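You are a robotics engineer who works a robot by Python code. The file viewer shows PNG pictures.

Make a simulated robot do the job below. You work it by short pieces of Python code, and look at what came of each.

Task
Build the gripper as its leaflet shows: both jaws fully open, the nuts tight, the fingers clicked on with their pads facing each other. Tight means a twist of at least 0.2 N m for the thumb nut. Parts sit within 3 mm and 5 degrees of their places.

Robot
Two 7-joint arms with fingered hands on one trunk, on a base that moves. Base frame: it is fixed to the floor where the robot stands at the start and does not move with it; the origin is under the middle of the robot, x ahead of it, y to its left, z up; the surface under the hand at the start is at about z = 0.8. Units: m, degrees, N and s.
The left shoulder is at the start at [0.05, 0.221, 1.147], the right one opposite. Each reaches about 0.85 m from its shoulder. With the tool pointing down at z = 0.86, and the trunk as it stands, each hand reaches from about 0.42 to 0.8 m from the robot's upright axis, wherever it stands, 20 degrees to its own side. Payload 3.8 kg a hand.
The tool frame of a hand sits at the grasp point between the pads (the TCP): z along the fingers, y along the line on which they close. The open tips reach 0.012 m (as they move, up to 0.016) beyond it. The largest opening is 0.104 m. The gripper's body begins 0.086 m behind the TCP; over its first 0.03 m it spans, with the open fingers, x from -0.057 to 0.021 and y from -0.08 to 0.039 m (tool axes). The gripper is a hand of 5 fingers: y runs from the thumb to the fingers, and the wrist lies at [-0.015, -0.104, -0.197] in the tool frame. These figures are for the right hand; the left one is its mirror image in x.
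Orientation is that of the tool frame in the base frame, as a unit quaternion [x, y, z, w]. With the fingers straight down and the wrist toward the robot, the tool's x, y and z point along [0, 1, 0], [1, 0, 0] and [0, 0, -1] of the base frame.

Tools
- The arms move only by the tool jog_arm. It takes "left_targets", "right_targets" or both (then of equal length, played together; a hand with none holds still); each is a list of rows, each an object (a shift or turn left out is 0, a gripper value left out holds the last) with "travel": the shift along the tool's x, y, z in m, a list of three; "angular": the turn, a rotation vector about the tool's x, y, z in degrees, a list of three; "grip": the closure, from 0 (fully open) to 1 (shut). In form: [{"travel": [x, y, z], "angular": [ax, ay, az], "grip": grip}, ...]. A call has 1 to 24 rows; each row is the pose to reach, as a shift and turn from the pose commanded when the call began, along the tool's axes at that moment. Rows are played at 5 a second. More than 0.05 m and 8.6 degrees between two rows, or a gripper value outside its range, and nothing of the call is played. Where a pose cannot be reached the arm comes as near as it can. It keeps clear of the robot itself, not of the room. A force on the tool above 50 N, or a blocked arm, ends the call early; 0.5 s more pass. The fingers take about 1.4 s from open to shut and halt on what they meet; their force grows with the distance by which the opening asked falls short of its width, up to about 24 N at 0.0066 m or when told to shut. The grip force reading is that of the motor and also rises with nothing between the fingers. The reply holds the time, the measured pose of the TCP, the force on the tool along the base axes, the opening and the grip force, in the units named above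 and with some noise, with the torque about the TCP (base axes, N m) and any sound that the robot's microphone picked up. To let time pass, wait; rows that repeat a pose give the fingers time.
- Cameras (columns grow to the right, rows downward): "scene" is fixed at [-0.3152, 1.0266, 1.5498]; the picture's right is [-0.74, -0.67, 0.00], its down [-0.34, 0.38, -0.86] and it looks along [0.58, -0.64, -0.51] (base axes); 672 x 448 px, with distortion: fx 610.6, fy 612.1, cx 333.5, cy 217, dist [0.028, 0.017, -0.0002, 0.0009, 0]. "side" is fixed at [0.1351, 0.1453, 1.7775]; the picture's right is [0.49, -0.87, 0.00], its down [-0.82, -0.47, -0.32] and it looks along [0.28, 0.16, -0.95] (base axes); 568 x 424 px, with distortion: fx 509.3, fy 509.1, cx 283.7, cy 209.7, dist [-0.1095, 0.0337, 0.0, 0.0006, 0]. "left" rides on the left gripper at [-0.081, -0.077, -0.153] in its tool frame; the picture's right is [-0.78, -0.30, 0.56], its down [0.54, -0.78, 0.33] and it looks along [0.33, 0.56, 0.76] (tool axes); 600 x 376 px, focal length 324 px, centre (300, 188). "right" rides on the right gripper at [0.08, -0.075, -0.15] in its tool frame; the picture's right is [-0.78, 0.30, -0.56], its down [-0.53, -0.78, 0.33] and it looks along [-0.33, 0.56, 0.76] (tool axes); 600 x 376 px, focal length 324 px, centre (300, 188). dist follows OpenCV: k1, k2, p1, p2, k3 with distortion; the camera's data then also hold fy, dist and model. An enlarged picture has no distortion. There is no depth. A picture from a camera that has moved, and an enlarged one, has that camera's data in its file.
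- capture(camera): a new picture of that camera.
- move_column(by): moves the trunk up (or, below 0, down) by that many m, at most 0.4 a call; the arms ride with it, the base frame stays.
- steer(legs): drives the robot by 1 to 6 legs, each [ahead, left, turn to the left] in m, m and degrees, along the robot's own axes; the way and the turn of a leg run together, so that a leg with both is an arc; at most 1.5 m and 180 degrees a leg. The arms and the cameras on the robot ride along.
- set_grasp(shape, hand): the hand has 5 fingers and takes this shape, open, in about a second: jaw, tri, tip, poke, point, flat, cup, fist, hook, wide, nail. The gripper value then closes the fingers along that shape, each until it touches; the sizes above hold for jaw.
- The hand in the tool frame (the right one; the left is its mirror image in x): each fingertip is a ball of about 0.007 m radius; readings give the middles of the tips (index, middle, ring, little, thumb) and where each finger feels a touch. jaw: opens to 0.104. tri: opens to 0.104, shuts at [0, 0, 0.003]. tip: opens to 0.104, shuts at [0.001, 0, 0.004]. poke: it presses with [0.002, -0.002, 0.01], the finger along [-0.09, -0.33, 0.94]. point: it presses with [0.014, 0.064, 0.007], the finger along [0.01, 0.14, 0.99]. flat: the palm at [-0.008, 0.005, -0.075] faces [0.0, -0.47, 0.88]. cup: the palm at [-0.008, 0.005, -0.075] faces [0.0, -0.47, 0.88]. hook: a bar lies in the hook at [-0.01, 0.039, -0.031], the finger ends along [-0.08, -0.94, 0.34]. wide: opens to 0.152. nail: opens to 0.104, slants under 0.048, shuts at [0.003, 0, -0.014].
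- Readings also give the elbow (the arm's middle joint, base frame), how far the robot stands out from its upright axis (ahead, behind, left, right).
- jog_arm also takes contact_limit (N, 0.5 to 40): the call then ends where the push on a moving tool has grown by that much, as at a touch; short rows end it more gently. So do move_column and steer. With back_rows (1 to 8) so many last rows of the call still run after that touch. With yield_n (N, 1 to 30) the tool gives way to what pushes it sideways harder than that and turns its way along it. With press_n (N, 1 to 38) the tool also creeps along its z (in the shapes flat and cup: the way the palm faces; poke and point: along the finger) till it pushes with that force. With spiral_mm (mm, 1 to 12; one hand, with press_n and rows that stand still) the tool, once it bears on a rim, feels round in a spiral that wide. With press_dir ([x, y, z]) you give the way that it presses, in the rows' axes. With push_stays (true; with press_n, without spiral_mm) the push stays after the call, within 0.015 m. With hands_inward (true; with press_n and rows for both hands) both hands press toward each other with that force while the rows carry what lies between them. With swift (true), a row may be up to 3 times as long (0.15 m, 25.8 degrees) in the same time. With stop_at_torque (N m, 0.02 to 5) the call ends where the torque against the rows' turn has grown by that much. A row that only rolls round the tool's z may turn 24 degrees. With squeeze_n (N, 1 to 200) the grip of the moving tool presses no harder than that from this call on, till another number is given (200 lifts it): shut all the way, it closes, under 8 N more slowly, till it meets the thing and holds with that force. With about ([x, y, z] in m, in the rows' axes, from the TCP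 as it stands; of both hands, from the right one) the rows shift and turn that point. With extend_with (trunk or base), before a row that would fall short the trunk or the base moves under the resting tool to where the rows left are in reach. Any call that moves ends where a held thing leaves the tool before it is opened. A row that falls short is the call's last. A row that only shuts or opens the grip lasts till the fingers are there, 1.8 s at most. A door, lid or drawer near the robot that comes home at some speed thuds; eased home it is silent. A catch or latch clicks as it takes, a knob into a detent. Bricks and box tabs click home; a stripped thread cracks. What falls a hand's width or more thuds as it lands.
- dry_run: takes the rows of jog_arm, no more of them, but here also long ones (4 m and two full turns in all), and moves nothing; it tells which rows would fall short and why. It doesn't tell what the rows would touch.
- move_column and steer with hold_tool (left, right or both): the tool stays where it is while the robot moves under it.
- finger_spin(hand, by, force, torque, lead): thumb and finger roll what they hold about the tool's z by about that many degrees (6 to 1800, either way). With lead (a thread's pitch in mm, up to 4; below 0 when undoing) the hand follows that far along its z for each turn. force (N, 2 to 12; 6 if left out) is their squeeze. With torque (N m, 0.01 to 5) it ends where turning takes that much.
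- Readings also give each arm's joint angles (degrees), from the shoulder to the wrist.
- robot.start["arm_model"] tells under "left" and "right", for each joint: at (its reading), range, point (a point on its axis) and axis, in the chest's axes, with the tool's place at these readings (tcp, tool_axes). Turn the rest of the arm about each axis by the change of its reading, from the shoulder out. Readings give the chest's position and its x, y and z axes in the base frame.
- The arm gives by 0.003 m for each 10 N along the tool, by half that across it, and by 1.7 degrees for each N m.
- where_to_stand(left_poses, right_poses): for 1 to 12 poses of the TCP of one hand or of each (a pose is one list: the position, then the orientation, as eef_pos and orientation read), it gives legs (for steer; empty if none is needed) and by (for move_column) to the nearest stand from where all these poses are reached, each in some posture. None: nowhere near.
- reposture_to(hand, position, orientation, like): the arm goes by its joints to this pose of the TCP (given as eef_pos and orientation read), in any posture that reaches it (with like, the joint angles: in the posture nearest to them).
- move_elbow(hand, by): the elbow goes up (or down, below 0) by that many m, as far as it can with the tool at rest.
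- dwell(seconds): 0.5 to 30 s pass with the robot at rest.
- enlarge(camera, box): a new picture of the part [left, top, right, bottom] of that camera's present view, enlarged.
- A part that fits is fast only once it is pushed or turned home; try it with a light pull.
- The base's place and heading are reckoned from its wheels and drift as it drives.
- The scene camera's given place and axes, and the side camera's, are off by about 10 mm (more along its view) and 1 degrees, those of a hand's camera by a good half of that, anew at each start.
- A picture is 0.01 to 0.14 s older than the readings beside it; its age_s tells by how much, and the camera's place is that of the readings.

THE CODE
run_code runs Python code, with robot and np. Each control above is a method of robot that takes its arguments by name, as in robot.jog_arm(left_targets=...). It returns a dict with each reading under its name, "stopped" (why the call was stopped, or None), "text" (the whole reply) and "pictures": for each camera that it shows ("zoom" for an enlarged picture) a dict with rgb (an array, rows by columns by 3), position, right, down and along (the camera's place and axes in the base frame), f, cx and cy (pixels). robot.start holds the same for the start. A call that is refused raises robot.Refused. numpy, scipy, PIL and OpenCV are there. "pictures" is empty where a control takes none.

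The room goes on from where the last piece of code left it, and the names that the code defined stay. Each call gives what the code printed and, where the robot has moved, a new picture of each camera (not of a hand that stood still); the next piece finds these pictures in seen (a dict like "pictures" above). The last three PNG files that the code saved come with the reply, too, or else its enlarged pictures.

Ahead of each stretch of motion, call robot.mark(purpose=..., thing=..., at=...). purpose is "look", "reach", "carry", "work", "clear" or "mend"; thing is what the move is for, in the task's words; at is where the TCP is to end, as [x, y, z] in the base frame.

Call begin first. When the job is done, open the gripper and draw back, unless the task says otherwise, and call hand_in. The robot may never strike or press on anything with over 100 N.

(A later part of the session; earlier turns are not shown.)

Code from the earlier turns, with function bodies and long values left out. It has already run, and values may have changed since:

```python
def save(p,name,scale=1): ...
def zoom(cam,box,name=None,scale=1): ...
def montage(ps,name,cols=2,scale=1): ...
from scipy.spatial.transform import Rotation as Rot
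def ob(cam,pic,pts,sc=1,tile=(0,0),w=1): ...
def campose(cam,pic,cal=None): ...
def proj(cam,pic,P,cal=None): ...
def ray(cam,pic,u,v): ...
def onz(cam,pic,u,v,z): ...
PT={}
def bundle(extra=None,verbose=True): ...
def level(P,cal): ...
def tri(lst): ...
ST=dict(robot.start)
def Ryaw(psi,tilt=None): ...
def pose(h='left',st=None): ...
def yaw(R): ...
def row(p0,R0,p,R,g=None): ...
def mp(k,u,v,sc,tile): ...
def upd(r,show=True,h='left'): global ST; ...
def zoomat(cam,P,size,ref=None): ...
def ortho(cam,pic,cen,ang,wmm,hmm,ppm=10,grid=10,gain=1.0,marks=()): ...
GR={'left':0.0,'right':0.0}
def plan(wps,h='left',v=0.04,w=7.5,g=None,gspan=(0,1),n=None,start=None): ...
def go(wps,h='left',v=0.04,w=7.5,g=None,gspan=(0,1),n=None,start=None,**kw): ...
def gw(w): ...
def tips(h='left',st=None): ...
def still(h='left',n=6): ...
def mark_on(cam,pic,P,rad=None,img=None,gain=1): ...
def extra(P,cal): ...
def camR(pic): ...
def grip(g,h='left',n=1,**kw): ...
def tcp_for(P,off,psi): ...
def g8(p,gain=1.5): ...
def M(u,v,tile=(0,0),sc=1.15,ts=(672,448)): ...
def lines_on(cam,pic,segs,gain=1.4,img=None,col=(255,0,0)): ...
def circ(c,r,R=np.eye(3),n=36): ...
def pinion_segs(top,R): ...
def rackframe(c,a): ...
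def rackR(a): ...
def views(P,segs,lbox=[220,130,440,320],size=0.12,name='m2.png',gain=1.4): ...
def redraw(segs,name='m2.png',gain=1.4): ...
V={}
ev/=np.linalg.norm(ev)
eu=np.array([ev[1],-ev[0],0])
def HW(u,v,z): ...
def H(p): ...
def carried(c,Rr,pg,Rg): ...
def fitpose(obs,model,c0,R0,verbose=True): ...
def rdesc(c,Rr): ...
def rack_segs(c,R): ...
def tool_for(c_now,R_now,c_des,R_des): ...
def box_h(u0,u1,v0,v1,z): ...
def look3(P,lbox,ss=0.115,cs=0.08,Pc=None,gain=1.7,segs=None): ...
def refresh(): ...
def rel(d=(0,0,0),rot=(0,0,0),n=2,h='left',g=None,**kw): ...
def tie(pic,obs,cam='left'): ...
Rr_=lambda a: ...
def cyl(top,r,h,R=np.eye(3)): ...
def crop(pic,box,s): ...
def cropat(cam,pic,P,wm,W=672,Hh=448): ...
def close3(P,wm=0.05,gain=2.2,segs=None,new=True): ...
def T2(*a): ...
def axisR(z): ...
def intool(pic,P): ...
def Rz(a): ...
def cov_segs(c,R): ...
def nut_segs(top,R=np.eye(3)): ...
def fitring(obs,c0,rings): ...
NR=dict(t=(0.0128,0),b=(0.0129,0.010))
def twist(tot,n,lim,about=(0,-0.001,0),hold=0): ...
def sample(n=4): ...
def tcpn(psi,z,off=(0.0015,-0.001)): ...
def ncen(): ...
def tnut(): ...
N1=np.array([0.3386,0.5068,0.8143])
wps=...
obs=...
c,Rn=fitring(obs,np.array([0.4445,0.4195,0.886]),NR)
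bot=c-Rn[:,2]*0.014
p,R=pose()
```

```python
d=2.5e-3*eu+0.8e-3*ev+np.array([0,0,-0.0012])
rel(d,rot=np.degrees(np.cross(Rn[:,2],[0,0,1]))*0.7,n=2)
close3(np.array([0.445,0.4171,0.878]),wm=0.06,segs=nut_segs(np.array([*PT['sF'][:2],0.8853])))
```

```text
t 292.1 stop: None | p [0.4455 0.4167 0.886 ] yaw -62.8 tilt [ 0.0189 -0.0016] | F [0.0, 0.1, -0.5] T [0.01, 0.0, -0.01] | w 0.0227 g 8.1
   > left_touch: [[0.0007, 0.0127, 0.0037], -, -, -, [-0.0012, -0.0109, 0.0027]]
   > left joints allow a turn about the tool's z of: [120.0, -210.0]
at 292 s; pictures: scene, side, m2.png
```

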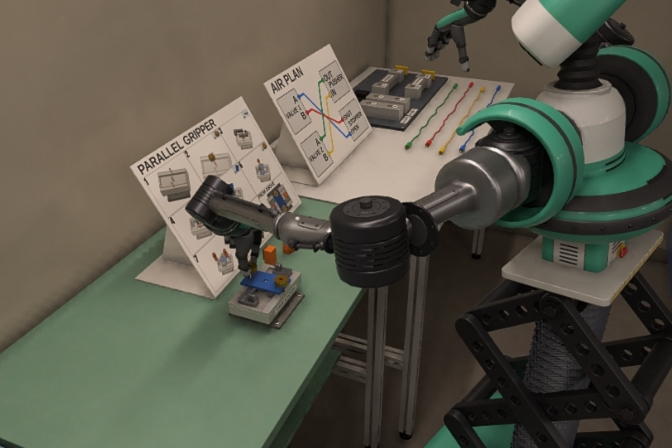

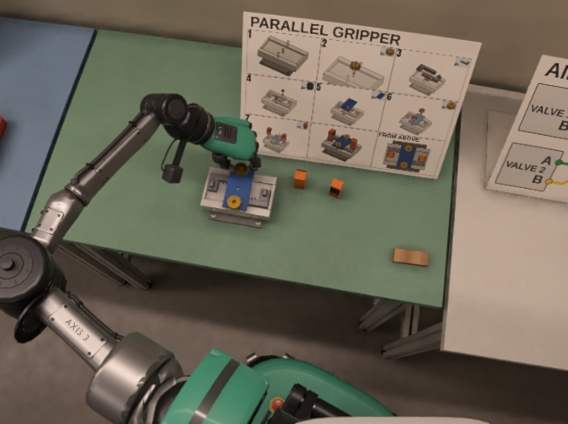

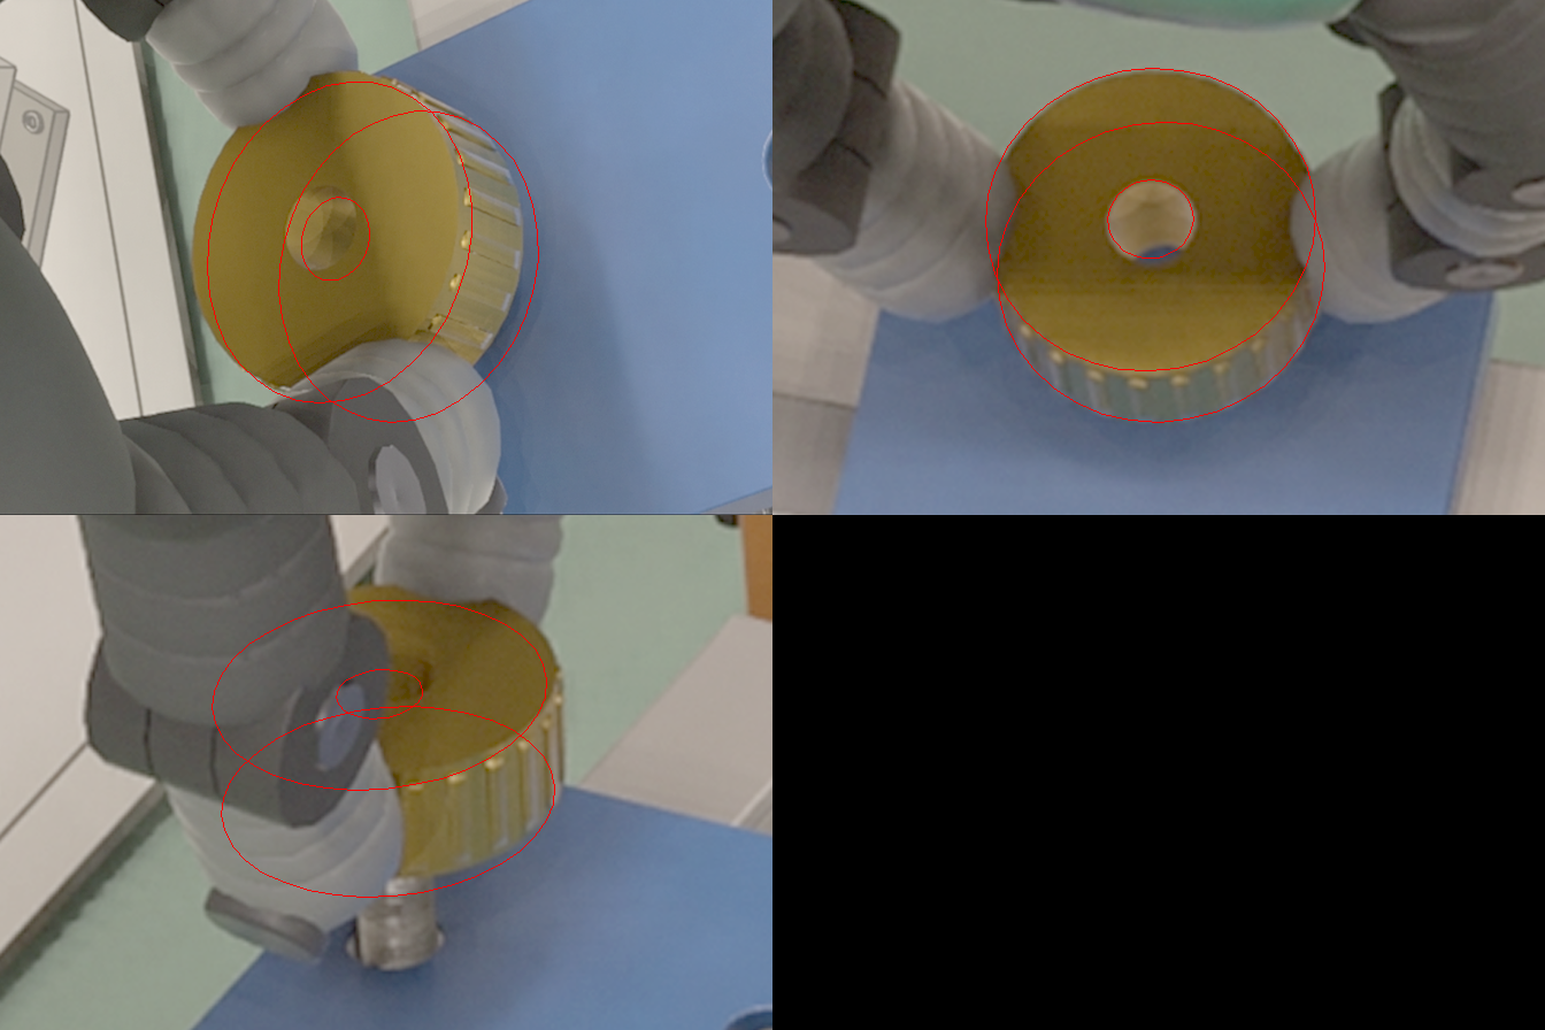

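```python
obs=[('s','c',1152,222),('s','t',1159,72),('s','t',1144,370),('s','t',1044,121),('s','t',1269,119),('s','t',1039,325),('s','t',1259,328),('s','b',1159,421),('s','b',1054,383),('s','b',1269,379),
('c','t',388,586),('c','t',516,613),('c','t',555,670),('c','t',496,745),('c','t',416,766),('c','b',426,876),('c','b',516,842),('c','b',561,792)]
c,Rn=fitring(obs,np.array([0.4445,0.4175,0.886]),NR)
print(c,H(c),' in u,v',np.degrees([Rn[:,2]@eu,Rn[:,2]@ev]))
bot=c-Rn[:,2]*0.014;print('bottom',H(bot),H(PT['sF']))
```

```text
res [ 0.1 -0.4  0.3  0.   0.8  0.5  0.4  0.3  0.2  0.4  0.3 -0.1  0.1 -0.  -0.3  0.1  0.1  0.1  0. ]
[0.4445 0.4166 0.8868] [  0.3     32.2878 886.8348]  in u,v [0.7039 0.5132]
bottom [  0.128   32.1624 872.8364] [  0.      32.8377 869.8819]
at 292 s; pictures: none, as the robot has not moved
```

```python
p,R=pose()
lat=0.0007*ev-0.0001*eu
rows=[dict(travel=[float(x) for x in R.T@(lat+np.array([0,0,-z]))]) for z in (0.001,0.0025,0.004,0.0055,0.007,0.0085,0.010,0.011)]
r=robot.jog_arm(left_targets=rows,contact_limit=2.5);upd(r)
close3(np.array([0.445,0.4171,0.874]),wm=0.06,segs=nut_segs(np.array([*PT['sF'][:2],0.878])))
```

```text
t 293.8 stop: stopped in row 6 (left hand): the force on the tool changed by as much as was asked; the commanded pose now lies on the row's line, as far along as the tool got | p [0.4462 0.4172 0.8813] yaw -62.8 tilt [ 0.0208 -0.0011] | F [-0.1, -0.3, -0.3] T [-0.03, 0.0, 0.02] | w 0.0235 g 8.0
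   > left_touch: [[0.0002, 0.0132, 0.0031], -, -, -, [0.0001, -0.0115, 0.0031]]
   > left joints allow a turn about the tool's z of: [120.0, -210.0]
   > stopped in row 6 (left hand): the force on the tool changed by as much as was asked; the commanded pose now lies on the row's line, as far along as the tool got
at 294 s; pictures: scene, left, side, m2.png
```

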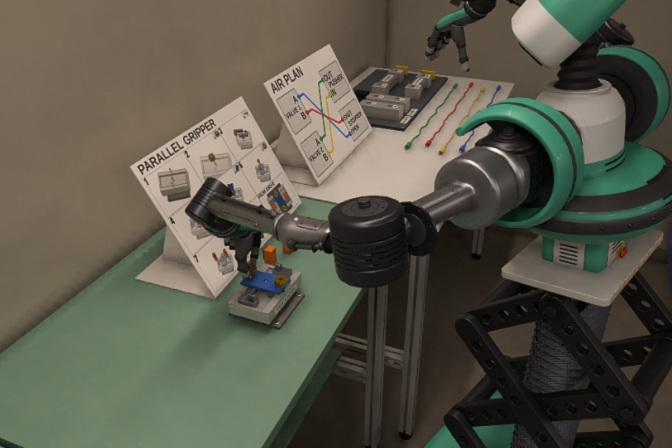

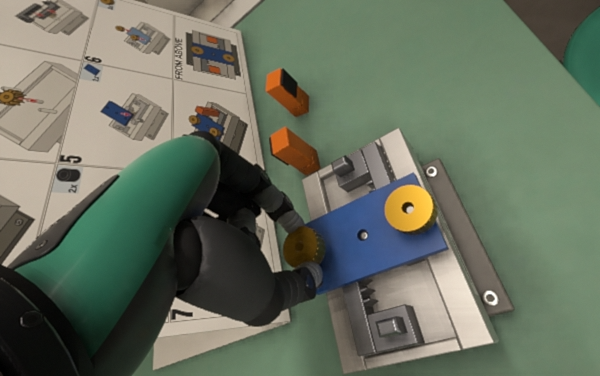

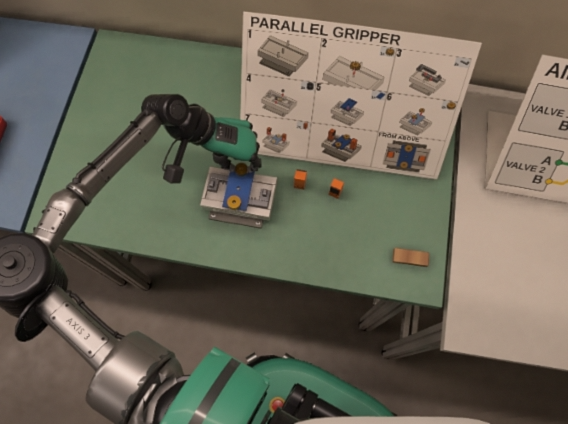

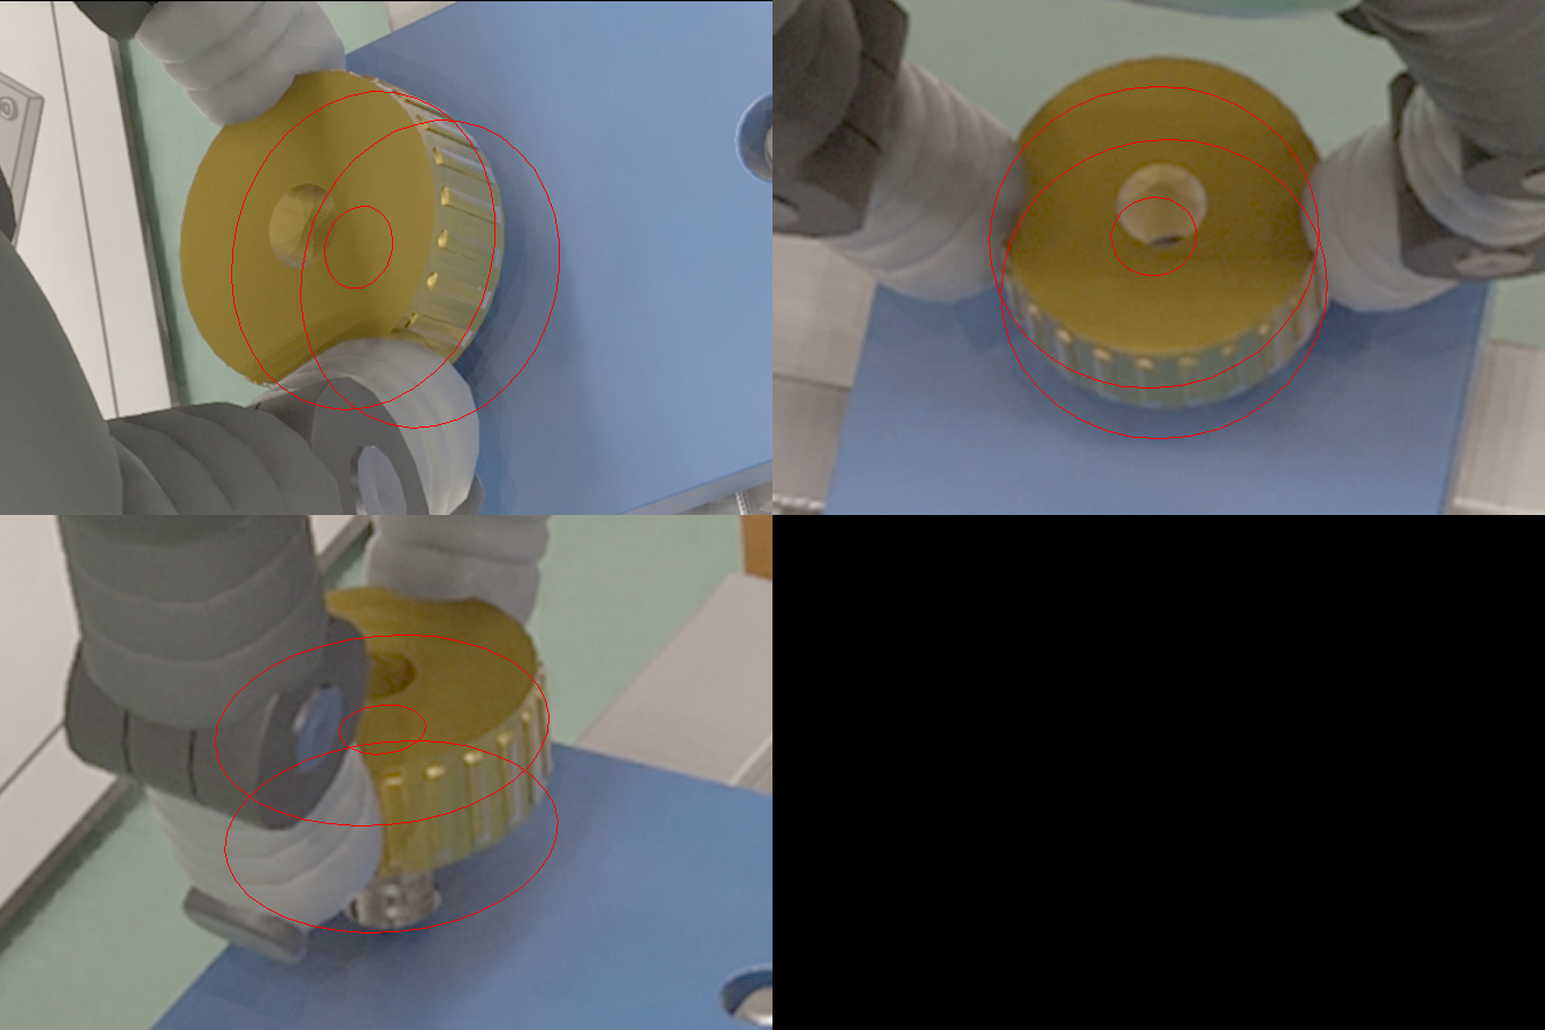

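```python
obs=[('s','c',1162,205),('s','t',1168,57),('s','t',1153,352),('s','t',1052,105),('s','t',1280,104),('s','t',1048,308),('s','t',1268,310),('s','b',1166,408),('s','b',1060,370),('s','b',1276,365),
('c','t',365,586),('c','t',500,609),('c','t',537,662),('c','t',475,740),('c','t',400,764),('c','b',405,875),('c','b',500,838),('c','b',547,786)]
c,Rn=fitring(obs,np.array([0.445,0.4175,0.882]),NR)
print(c,H(c),' in u,v',np.degrees([Rn[:,2]@eu,Rn[:,2]@ev]))
bot=c-Rn[:,2]*0.014;print('bottom',H(bot),H(PT['sF']))
redraw(nut_segs(c,Rn)+[circ(PT['sF'],0.003)],gain=2.2)
```

```text
res [-0.  -0.3  0.2 -0.1  0.6  0.4  0.3  0.3  0.1  0.2  0.5 -0.1  0.1 -0.  -0.1  0.   0.   0.2  0.1]
[0.4463 0.4169 0.8823] [  0.6305  34.0308 882.2621]  in u,v [-0.083   2.7035]
bottom [  0.6508  33.3702 868.2777] [  0.      32.8377 869.8819]
at 294 s; pictures: m2.png
```

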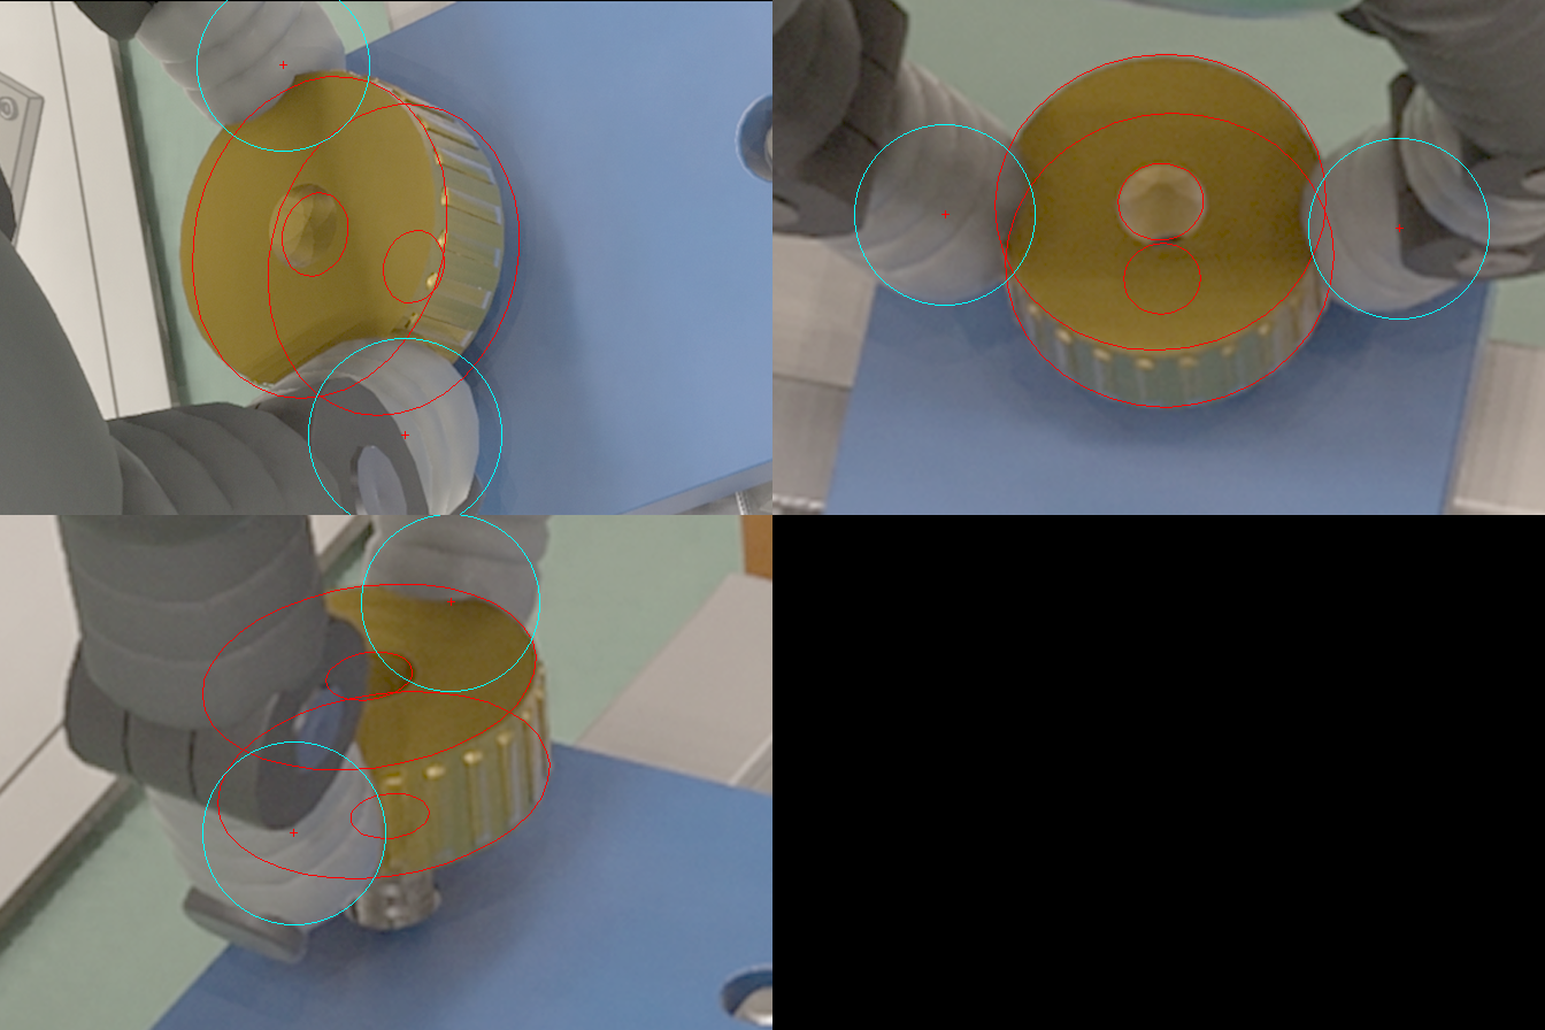

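```python
p,R=pose()
lat=-0.0010*ev-0.0005*eu
rows=[dict(travel=[float(x) for x in R.T@(lat+np.array([0,0,-z]))]) for z in (0.0,0.001,0.002,0.003,0.004,0.005,0.006,0.007)]
r=robot.jog_arm(left_targets=rows,contact_limit=3.5);upd(r)
close3(np.array([0.445,0.4171,0.874]),wm=0.06,segs=nut_segs(np.array([*PT['sF'][:2],0.878])))
```

```text
t 295.6 stop: None | p [0.4469 0.4163 0.8747] yaw -62.7 tilt [ 0.0194 -0.0035] | F [0.8, 1.3, 3.1] T [0.03, -0.02, 0.03] | w 0.0234 g 7.9
   > left_touch: [[-0.0007, 0.0125, 0.0032], -, -, -, [-0.0005, -0.0128, 0.0029]]
   > left joints allow a turn about the tool's z of: [120.0, -210.0]
at 296 s; pictures: scene, left, side, m2.png
```

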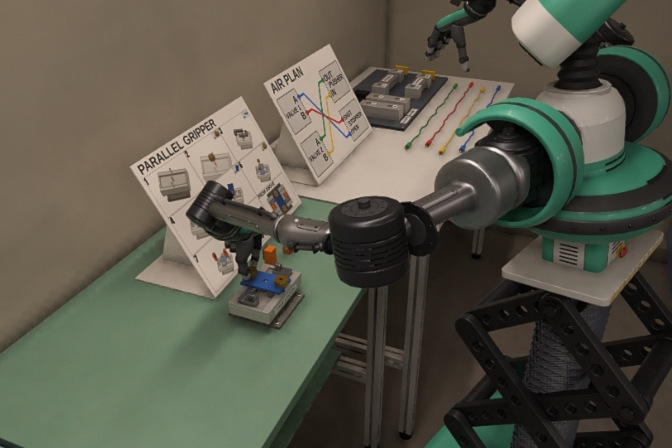

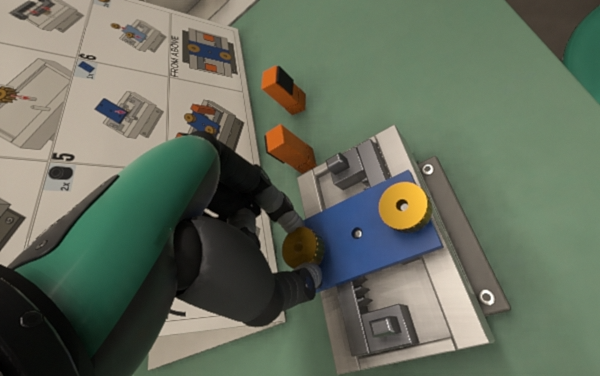

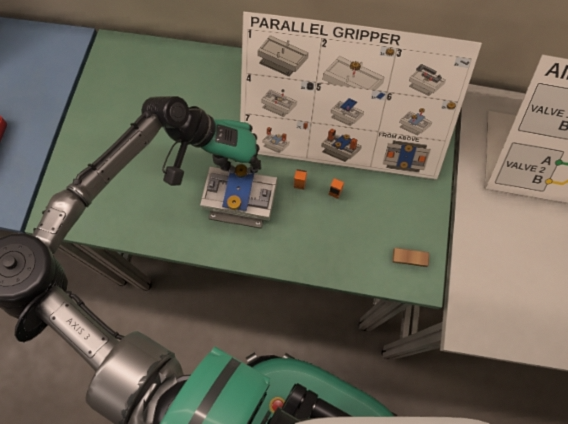

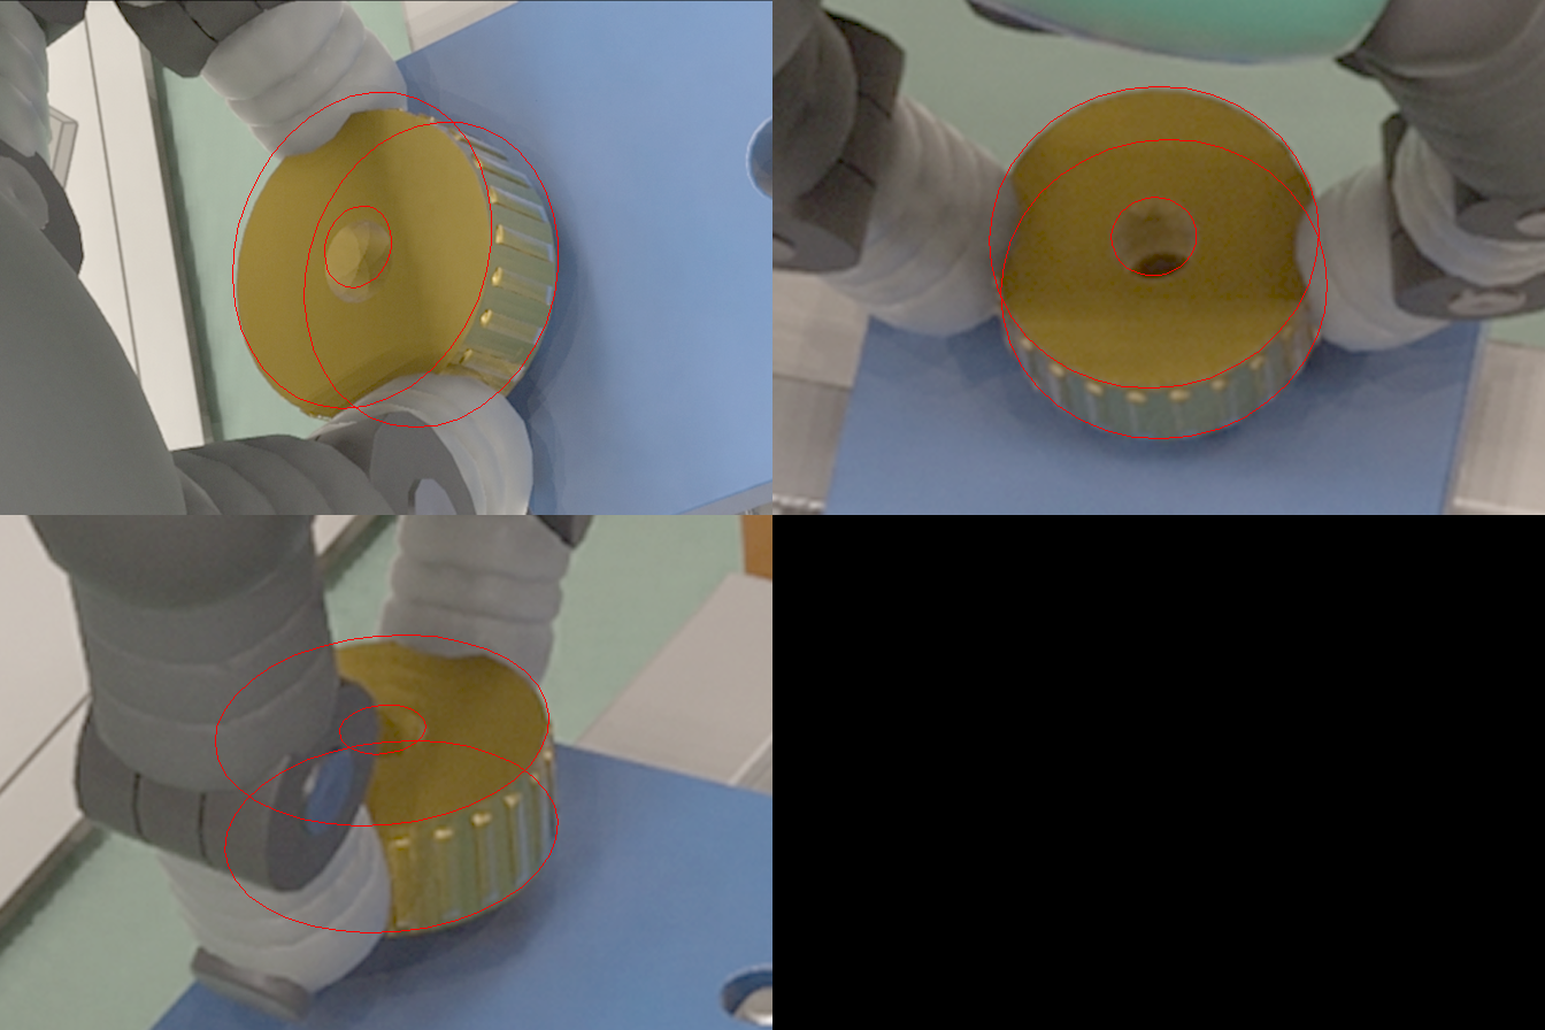

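```python
robot.mark(purpose='work',thing='second thumb nut',at=[0.4462,0.4165,0.8725])
r=robot.finger_spin(hand='left',by=1020,lead=1.0,torque=0.05,force=7)
upd(r); print([l for l in r['text'].split('\n') if not l.startswith(('right','left_j','left_e','chest','stands','trunk','robot'))])
NF=np.array([*PT['sF'][:2],0.8748])
close3(np.array([0.445,0.4171,0.872]),wm=0.06,segs=nut_segs(NF))
```

```text
t 343.2 stop: the twist at the wrist rose to the torque asked for | p [0.4451 0.417  0.8723] yaw -62.9 tilt [ 0.017  -0.0021] | F [0.5, 0.2, 1.0] T [-0.01, 0.02, -0.01] | w 0.0266 g 0.0
   > fingers rolled: 999.0
   > strokes: 24
   > stopped: the twist at the wrist rose to the torque asked for
['time_s: 343.2', 'left_orientation: [0.972, 0.234, 0.008, 0.003]', 'left_wrist_force: [0.5, 0.2, 1.0]', 'left_torque: [-0.01, 0.02, -0.01]', 'left_width: 0.0266', 'left_grip_force: 0.0', 'left_shape: tip', 'left_fingertips: [[-0.0082, 0.0193, 0.0038], [0.0083, -0.0034, -0.0516], [0.0257, -0.0066, -0.0594], [0.0375, -0.0062, -0.0656], [0.0082, -0.0194, 0.0029]]', 'fingers rolled: 999.0', 'strokes: 24', 'stopped: the twist at the wrist rose to the torque asked for']
at 343 s; pictures: scene, left, side, m2.png
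```

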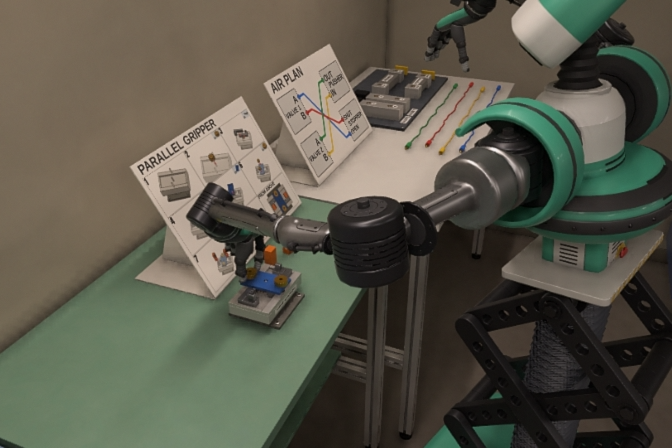

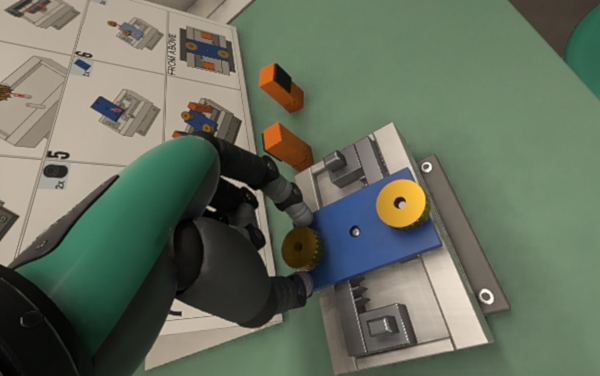

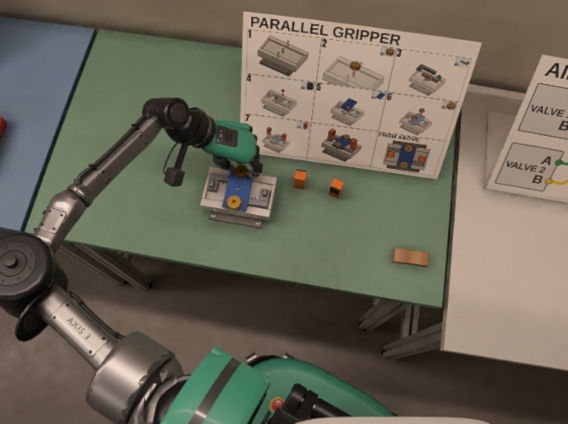

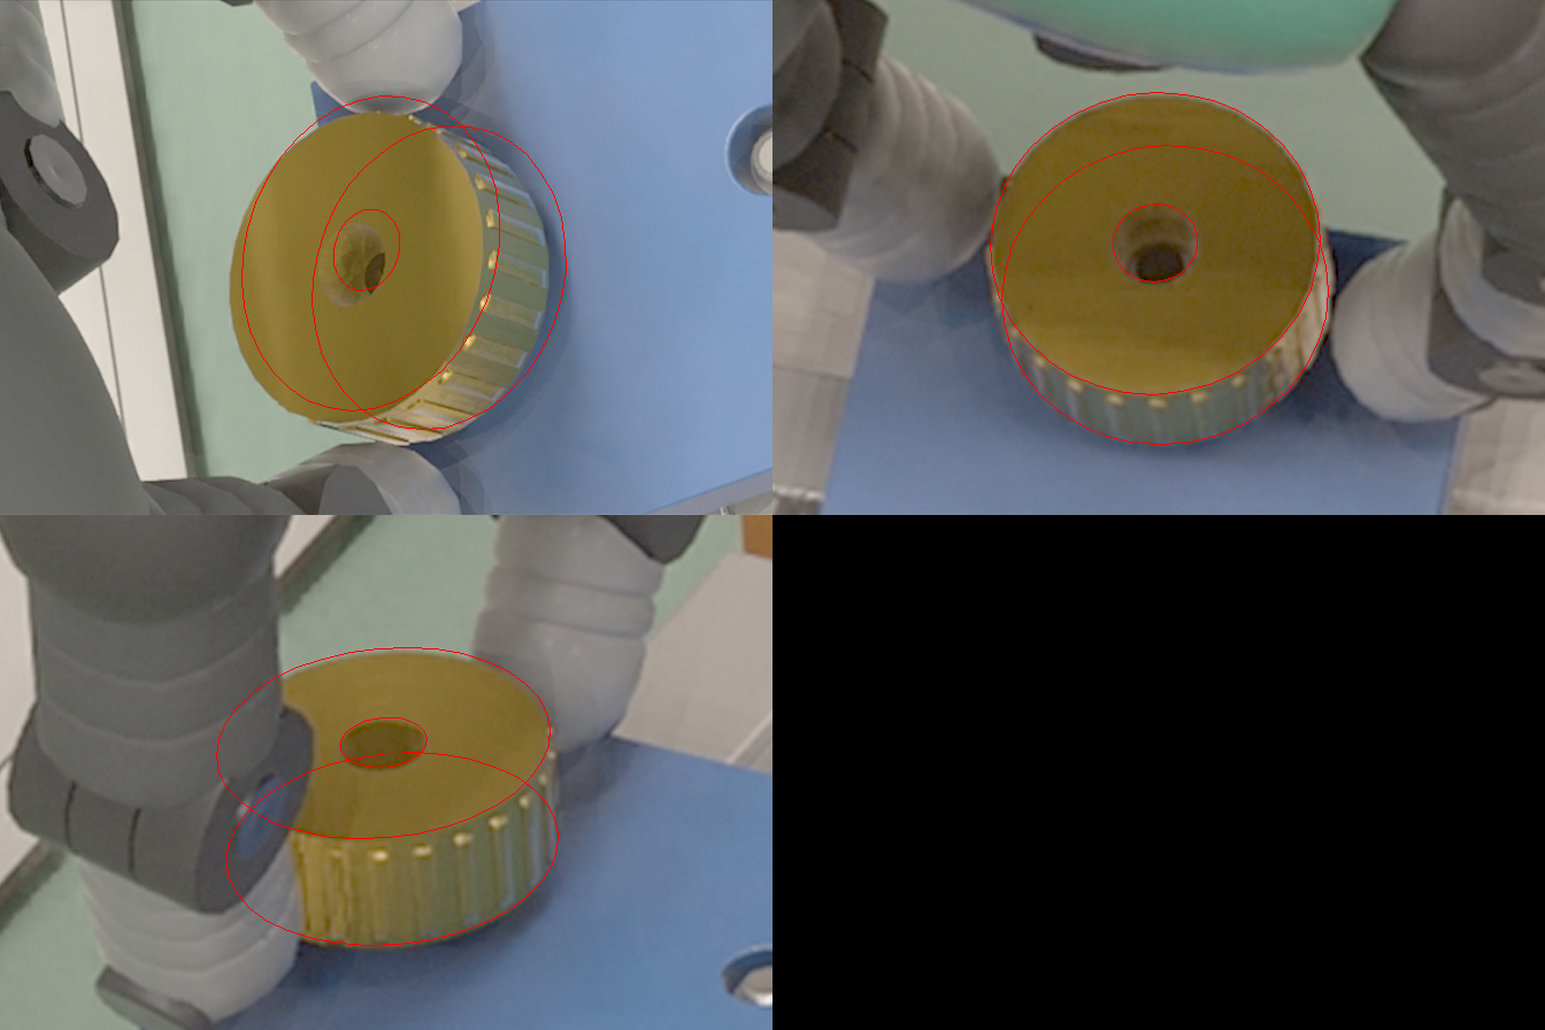

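```python
GR['left']=gw(0.0266)
p,R=pose()
r=robot.jog_arm(left_targets=[dict(travel=[0,0,-0.0035],angular=[float(x) for x in np.degrees(Rot.from_matrix(R.T@Ryaw(-62.9)).as_rotvec())])]);upd(r)
r=robot.set_grasp(shape='tri',hand='left');upd(r);GR['left']=0
grip(gw(0.036),squeeze_n=200)
p,R=pose();print(ST['left_fingertips'],R.T@(NF-p))
close3(np.array([0.445,0.4171,0.872]),wm=0.07,segs=nut_segs(NF))
```

```text
t 343.9 stop: None | p [0.4465 0.4185 0.8748] yaw -62.8 tilt [-0.0034 -0.0029] | F [0.0, -0.6, -0.3] T [0.0, -0.05, -0.01] | w 0.0308 g 0.2
   > left joints allow a turn about the tool's z of: [120.0, -210.0]
t 344.8 stop: None | p [0.446  0.4185 0.875 ] yaw -62.8 tilt [-0.0034 -0.0029] | F [0.3, 1.2, 0.9] T [0.02, 0.0, -0.05] | w 0.0955 g 0.0
t 346.6 stop: None | p [0.446  0.4184 0.875 ] yaw -62.8 tilt [-0.0034 -0.0029] | F [-0.2, -0.1, -0.3] T [0.03, -0.02, 0.02] | w 0.0357 g 0.0
   > left joints allow a turn about the tool's z of: [120.0, -210.0]
[[-0.009, 0.0253, 0.0039], [0.0083, 0.0257, 0.0035], [0.0258, -0.0065, -0.055], [0.0353, -0.008, -0.0607], [0.0003, -0.0263, 0.0031]] [-0.0015  0.0007  0.0002]
at 347 s; pictures: scene, left, side, m2.png
```

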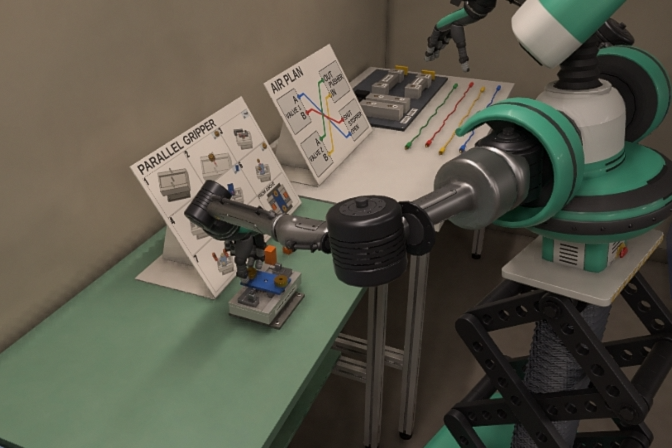

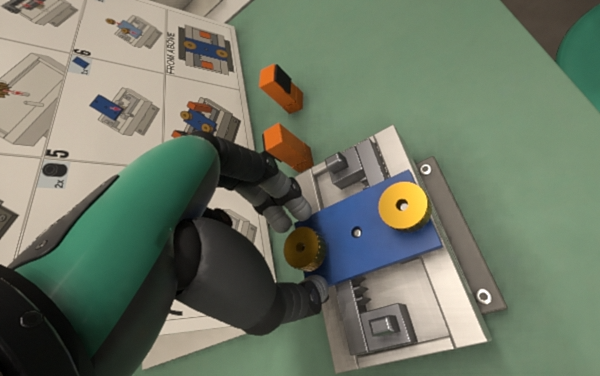

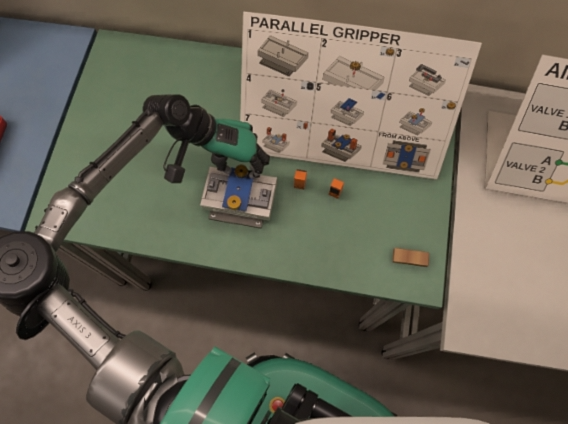

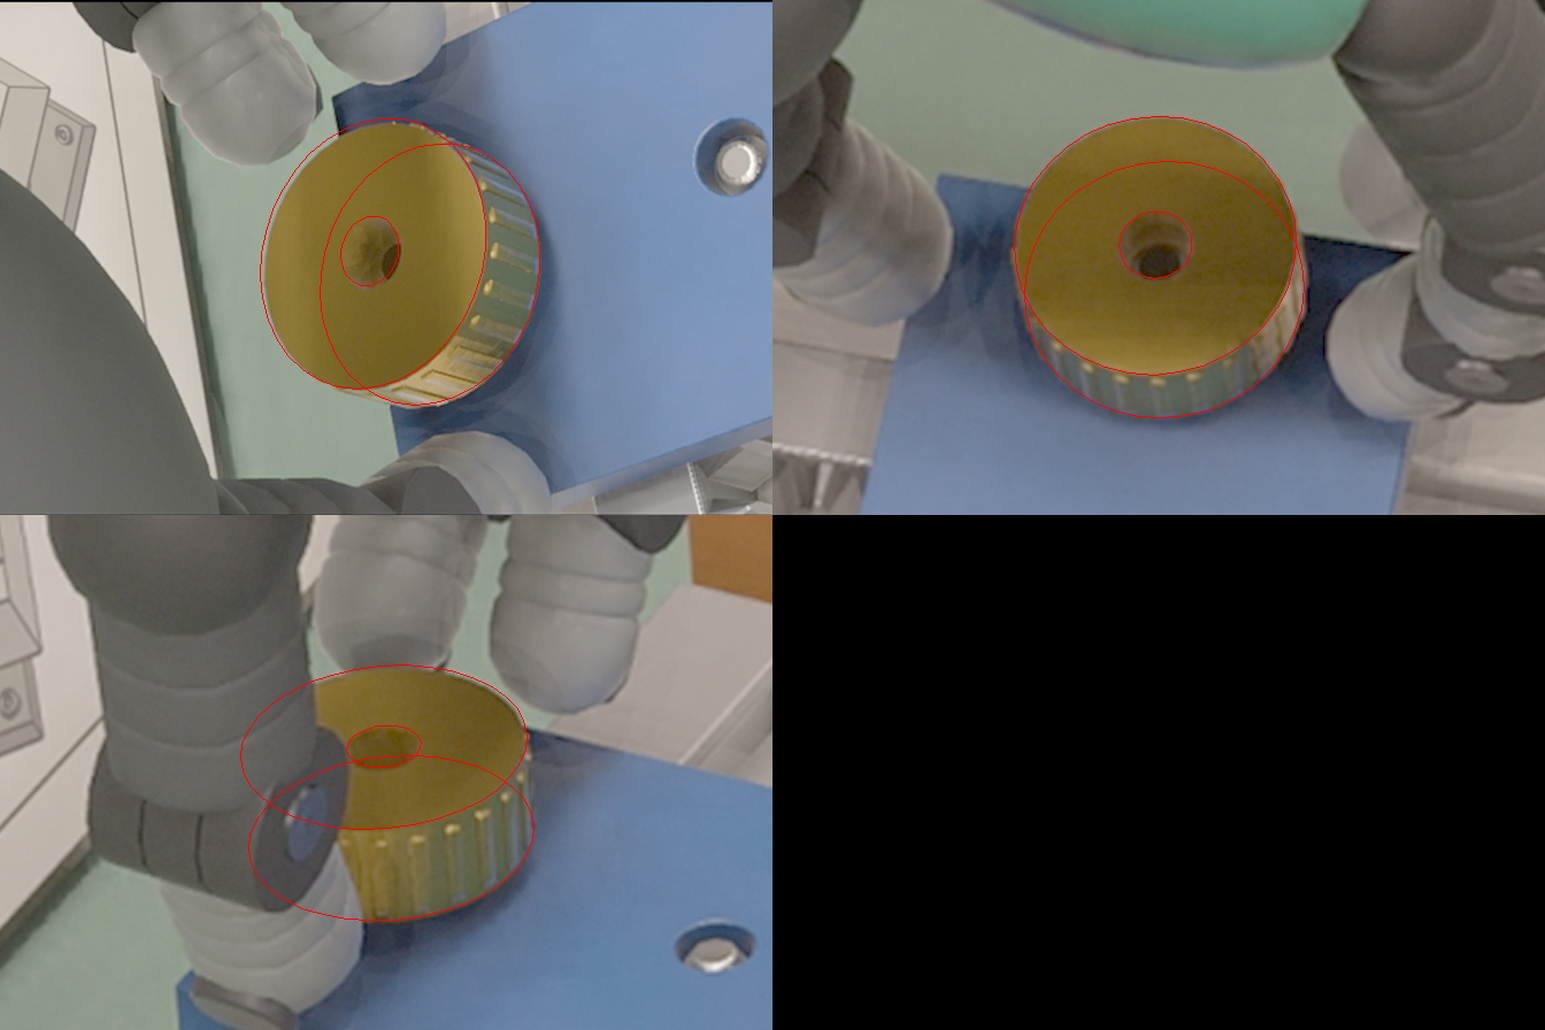

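```python
rows=[dict(travel=[0,0.0005,0.0008],grip=1.0)]+[dict(travel=[0,0.0005,0.0014],grip=1.0)]*7
r=robot.jog_arm(left_targets=rows);GR['left']=1;upd(r);print(ST['left_fingertips'],ncen())
PF=np.array([0.445,0.4171,0.872])
close3(PF,wm=0.07);Vprev=dict(V)
r=twist(48,12,0.24,about=(-0.0015,0.0,0));print(ncen(),tnut())
close3(PF,wm=0.07)
montage([g8(Vprev['l'],2.2),g8(V['l'],2.2),g8(Vprev['c'],2.2),g8(V['c'],2.2)],'m2.png',2,1.15)
```

```text
t 349.2 stop: None | p [0.4465 0.4168 0.8737] yaw -62.8 tilt [-0.0029 -0.0048] | F [1.6, 2.7, 1.6] T [-0.02, -0.05, 0.1] | w 0.0157 g 24.0
   > left_touch: [[-0.0073, 0.0108, 0.0041], [0.0056, 0.0108, 0.0067], -, -, [-0.0009, -0.0124, 0.0037]]
   > left joints allow a turn about the tool's z of: [120.0, -210.0]
[[-0.0087, 0.0156, 0.0044], [0.0086, 0.0151, 0.003], [0.0251, -0.0051, -0.0653], [0.0365, -0.0055, -0.07], [0.0001, -0.016, 0.0024]] (array([-0.0005,  0.0009]), np.float64(0.016876557218762515))
t 353.3 stop: stopped in row 11 (left hand): the torque grew by the amount asked; the commanded pose is now the measured one | p [0.4479 0.4133 0.8751] yaw -100.6 tilt [ 0.0032 -0.0083] | F [1.9, -8.3, 1.3] T [0.03, -0.06, 0.04] | w 0.0135 g 23.8
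   > left_touch: [[-0.0086, 0.0083, 0.0028], [0.0064, 0.0075, 0.0036], -, -, [0.0096, -0.0007, 0.0008]]
   > left joints allow a turn about the tool's z of: [90.0, -240.0]
   > stopped in row 11 (left hand): the torque grew by the amount asked; the commanded pose is now the measured one
[[-0.009, 0.0138, 0.003], [0.0093, 0.0112, 0.0022], [0.0255, -0.0043, -0.065], [0.0365, -0.0055, -0.07], [0.0117, -0.003, -0.0037]] [[-0.0086, 0.0083, 0.0028], [0.0064, 0.0075, 0.0036], None, None, [0.0096, -0.0007, 0.0008]] None
(array([-0.0013,  0.0021]), np.float64(0.013990521989087202)) 0.022511879906628195
at 353 s; pictures: scene, left, side, m2.png
```

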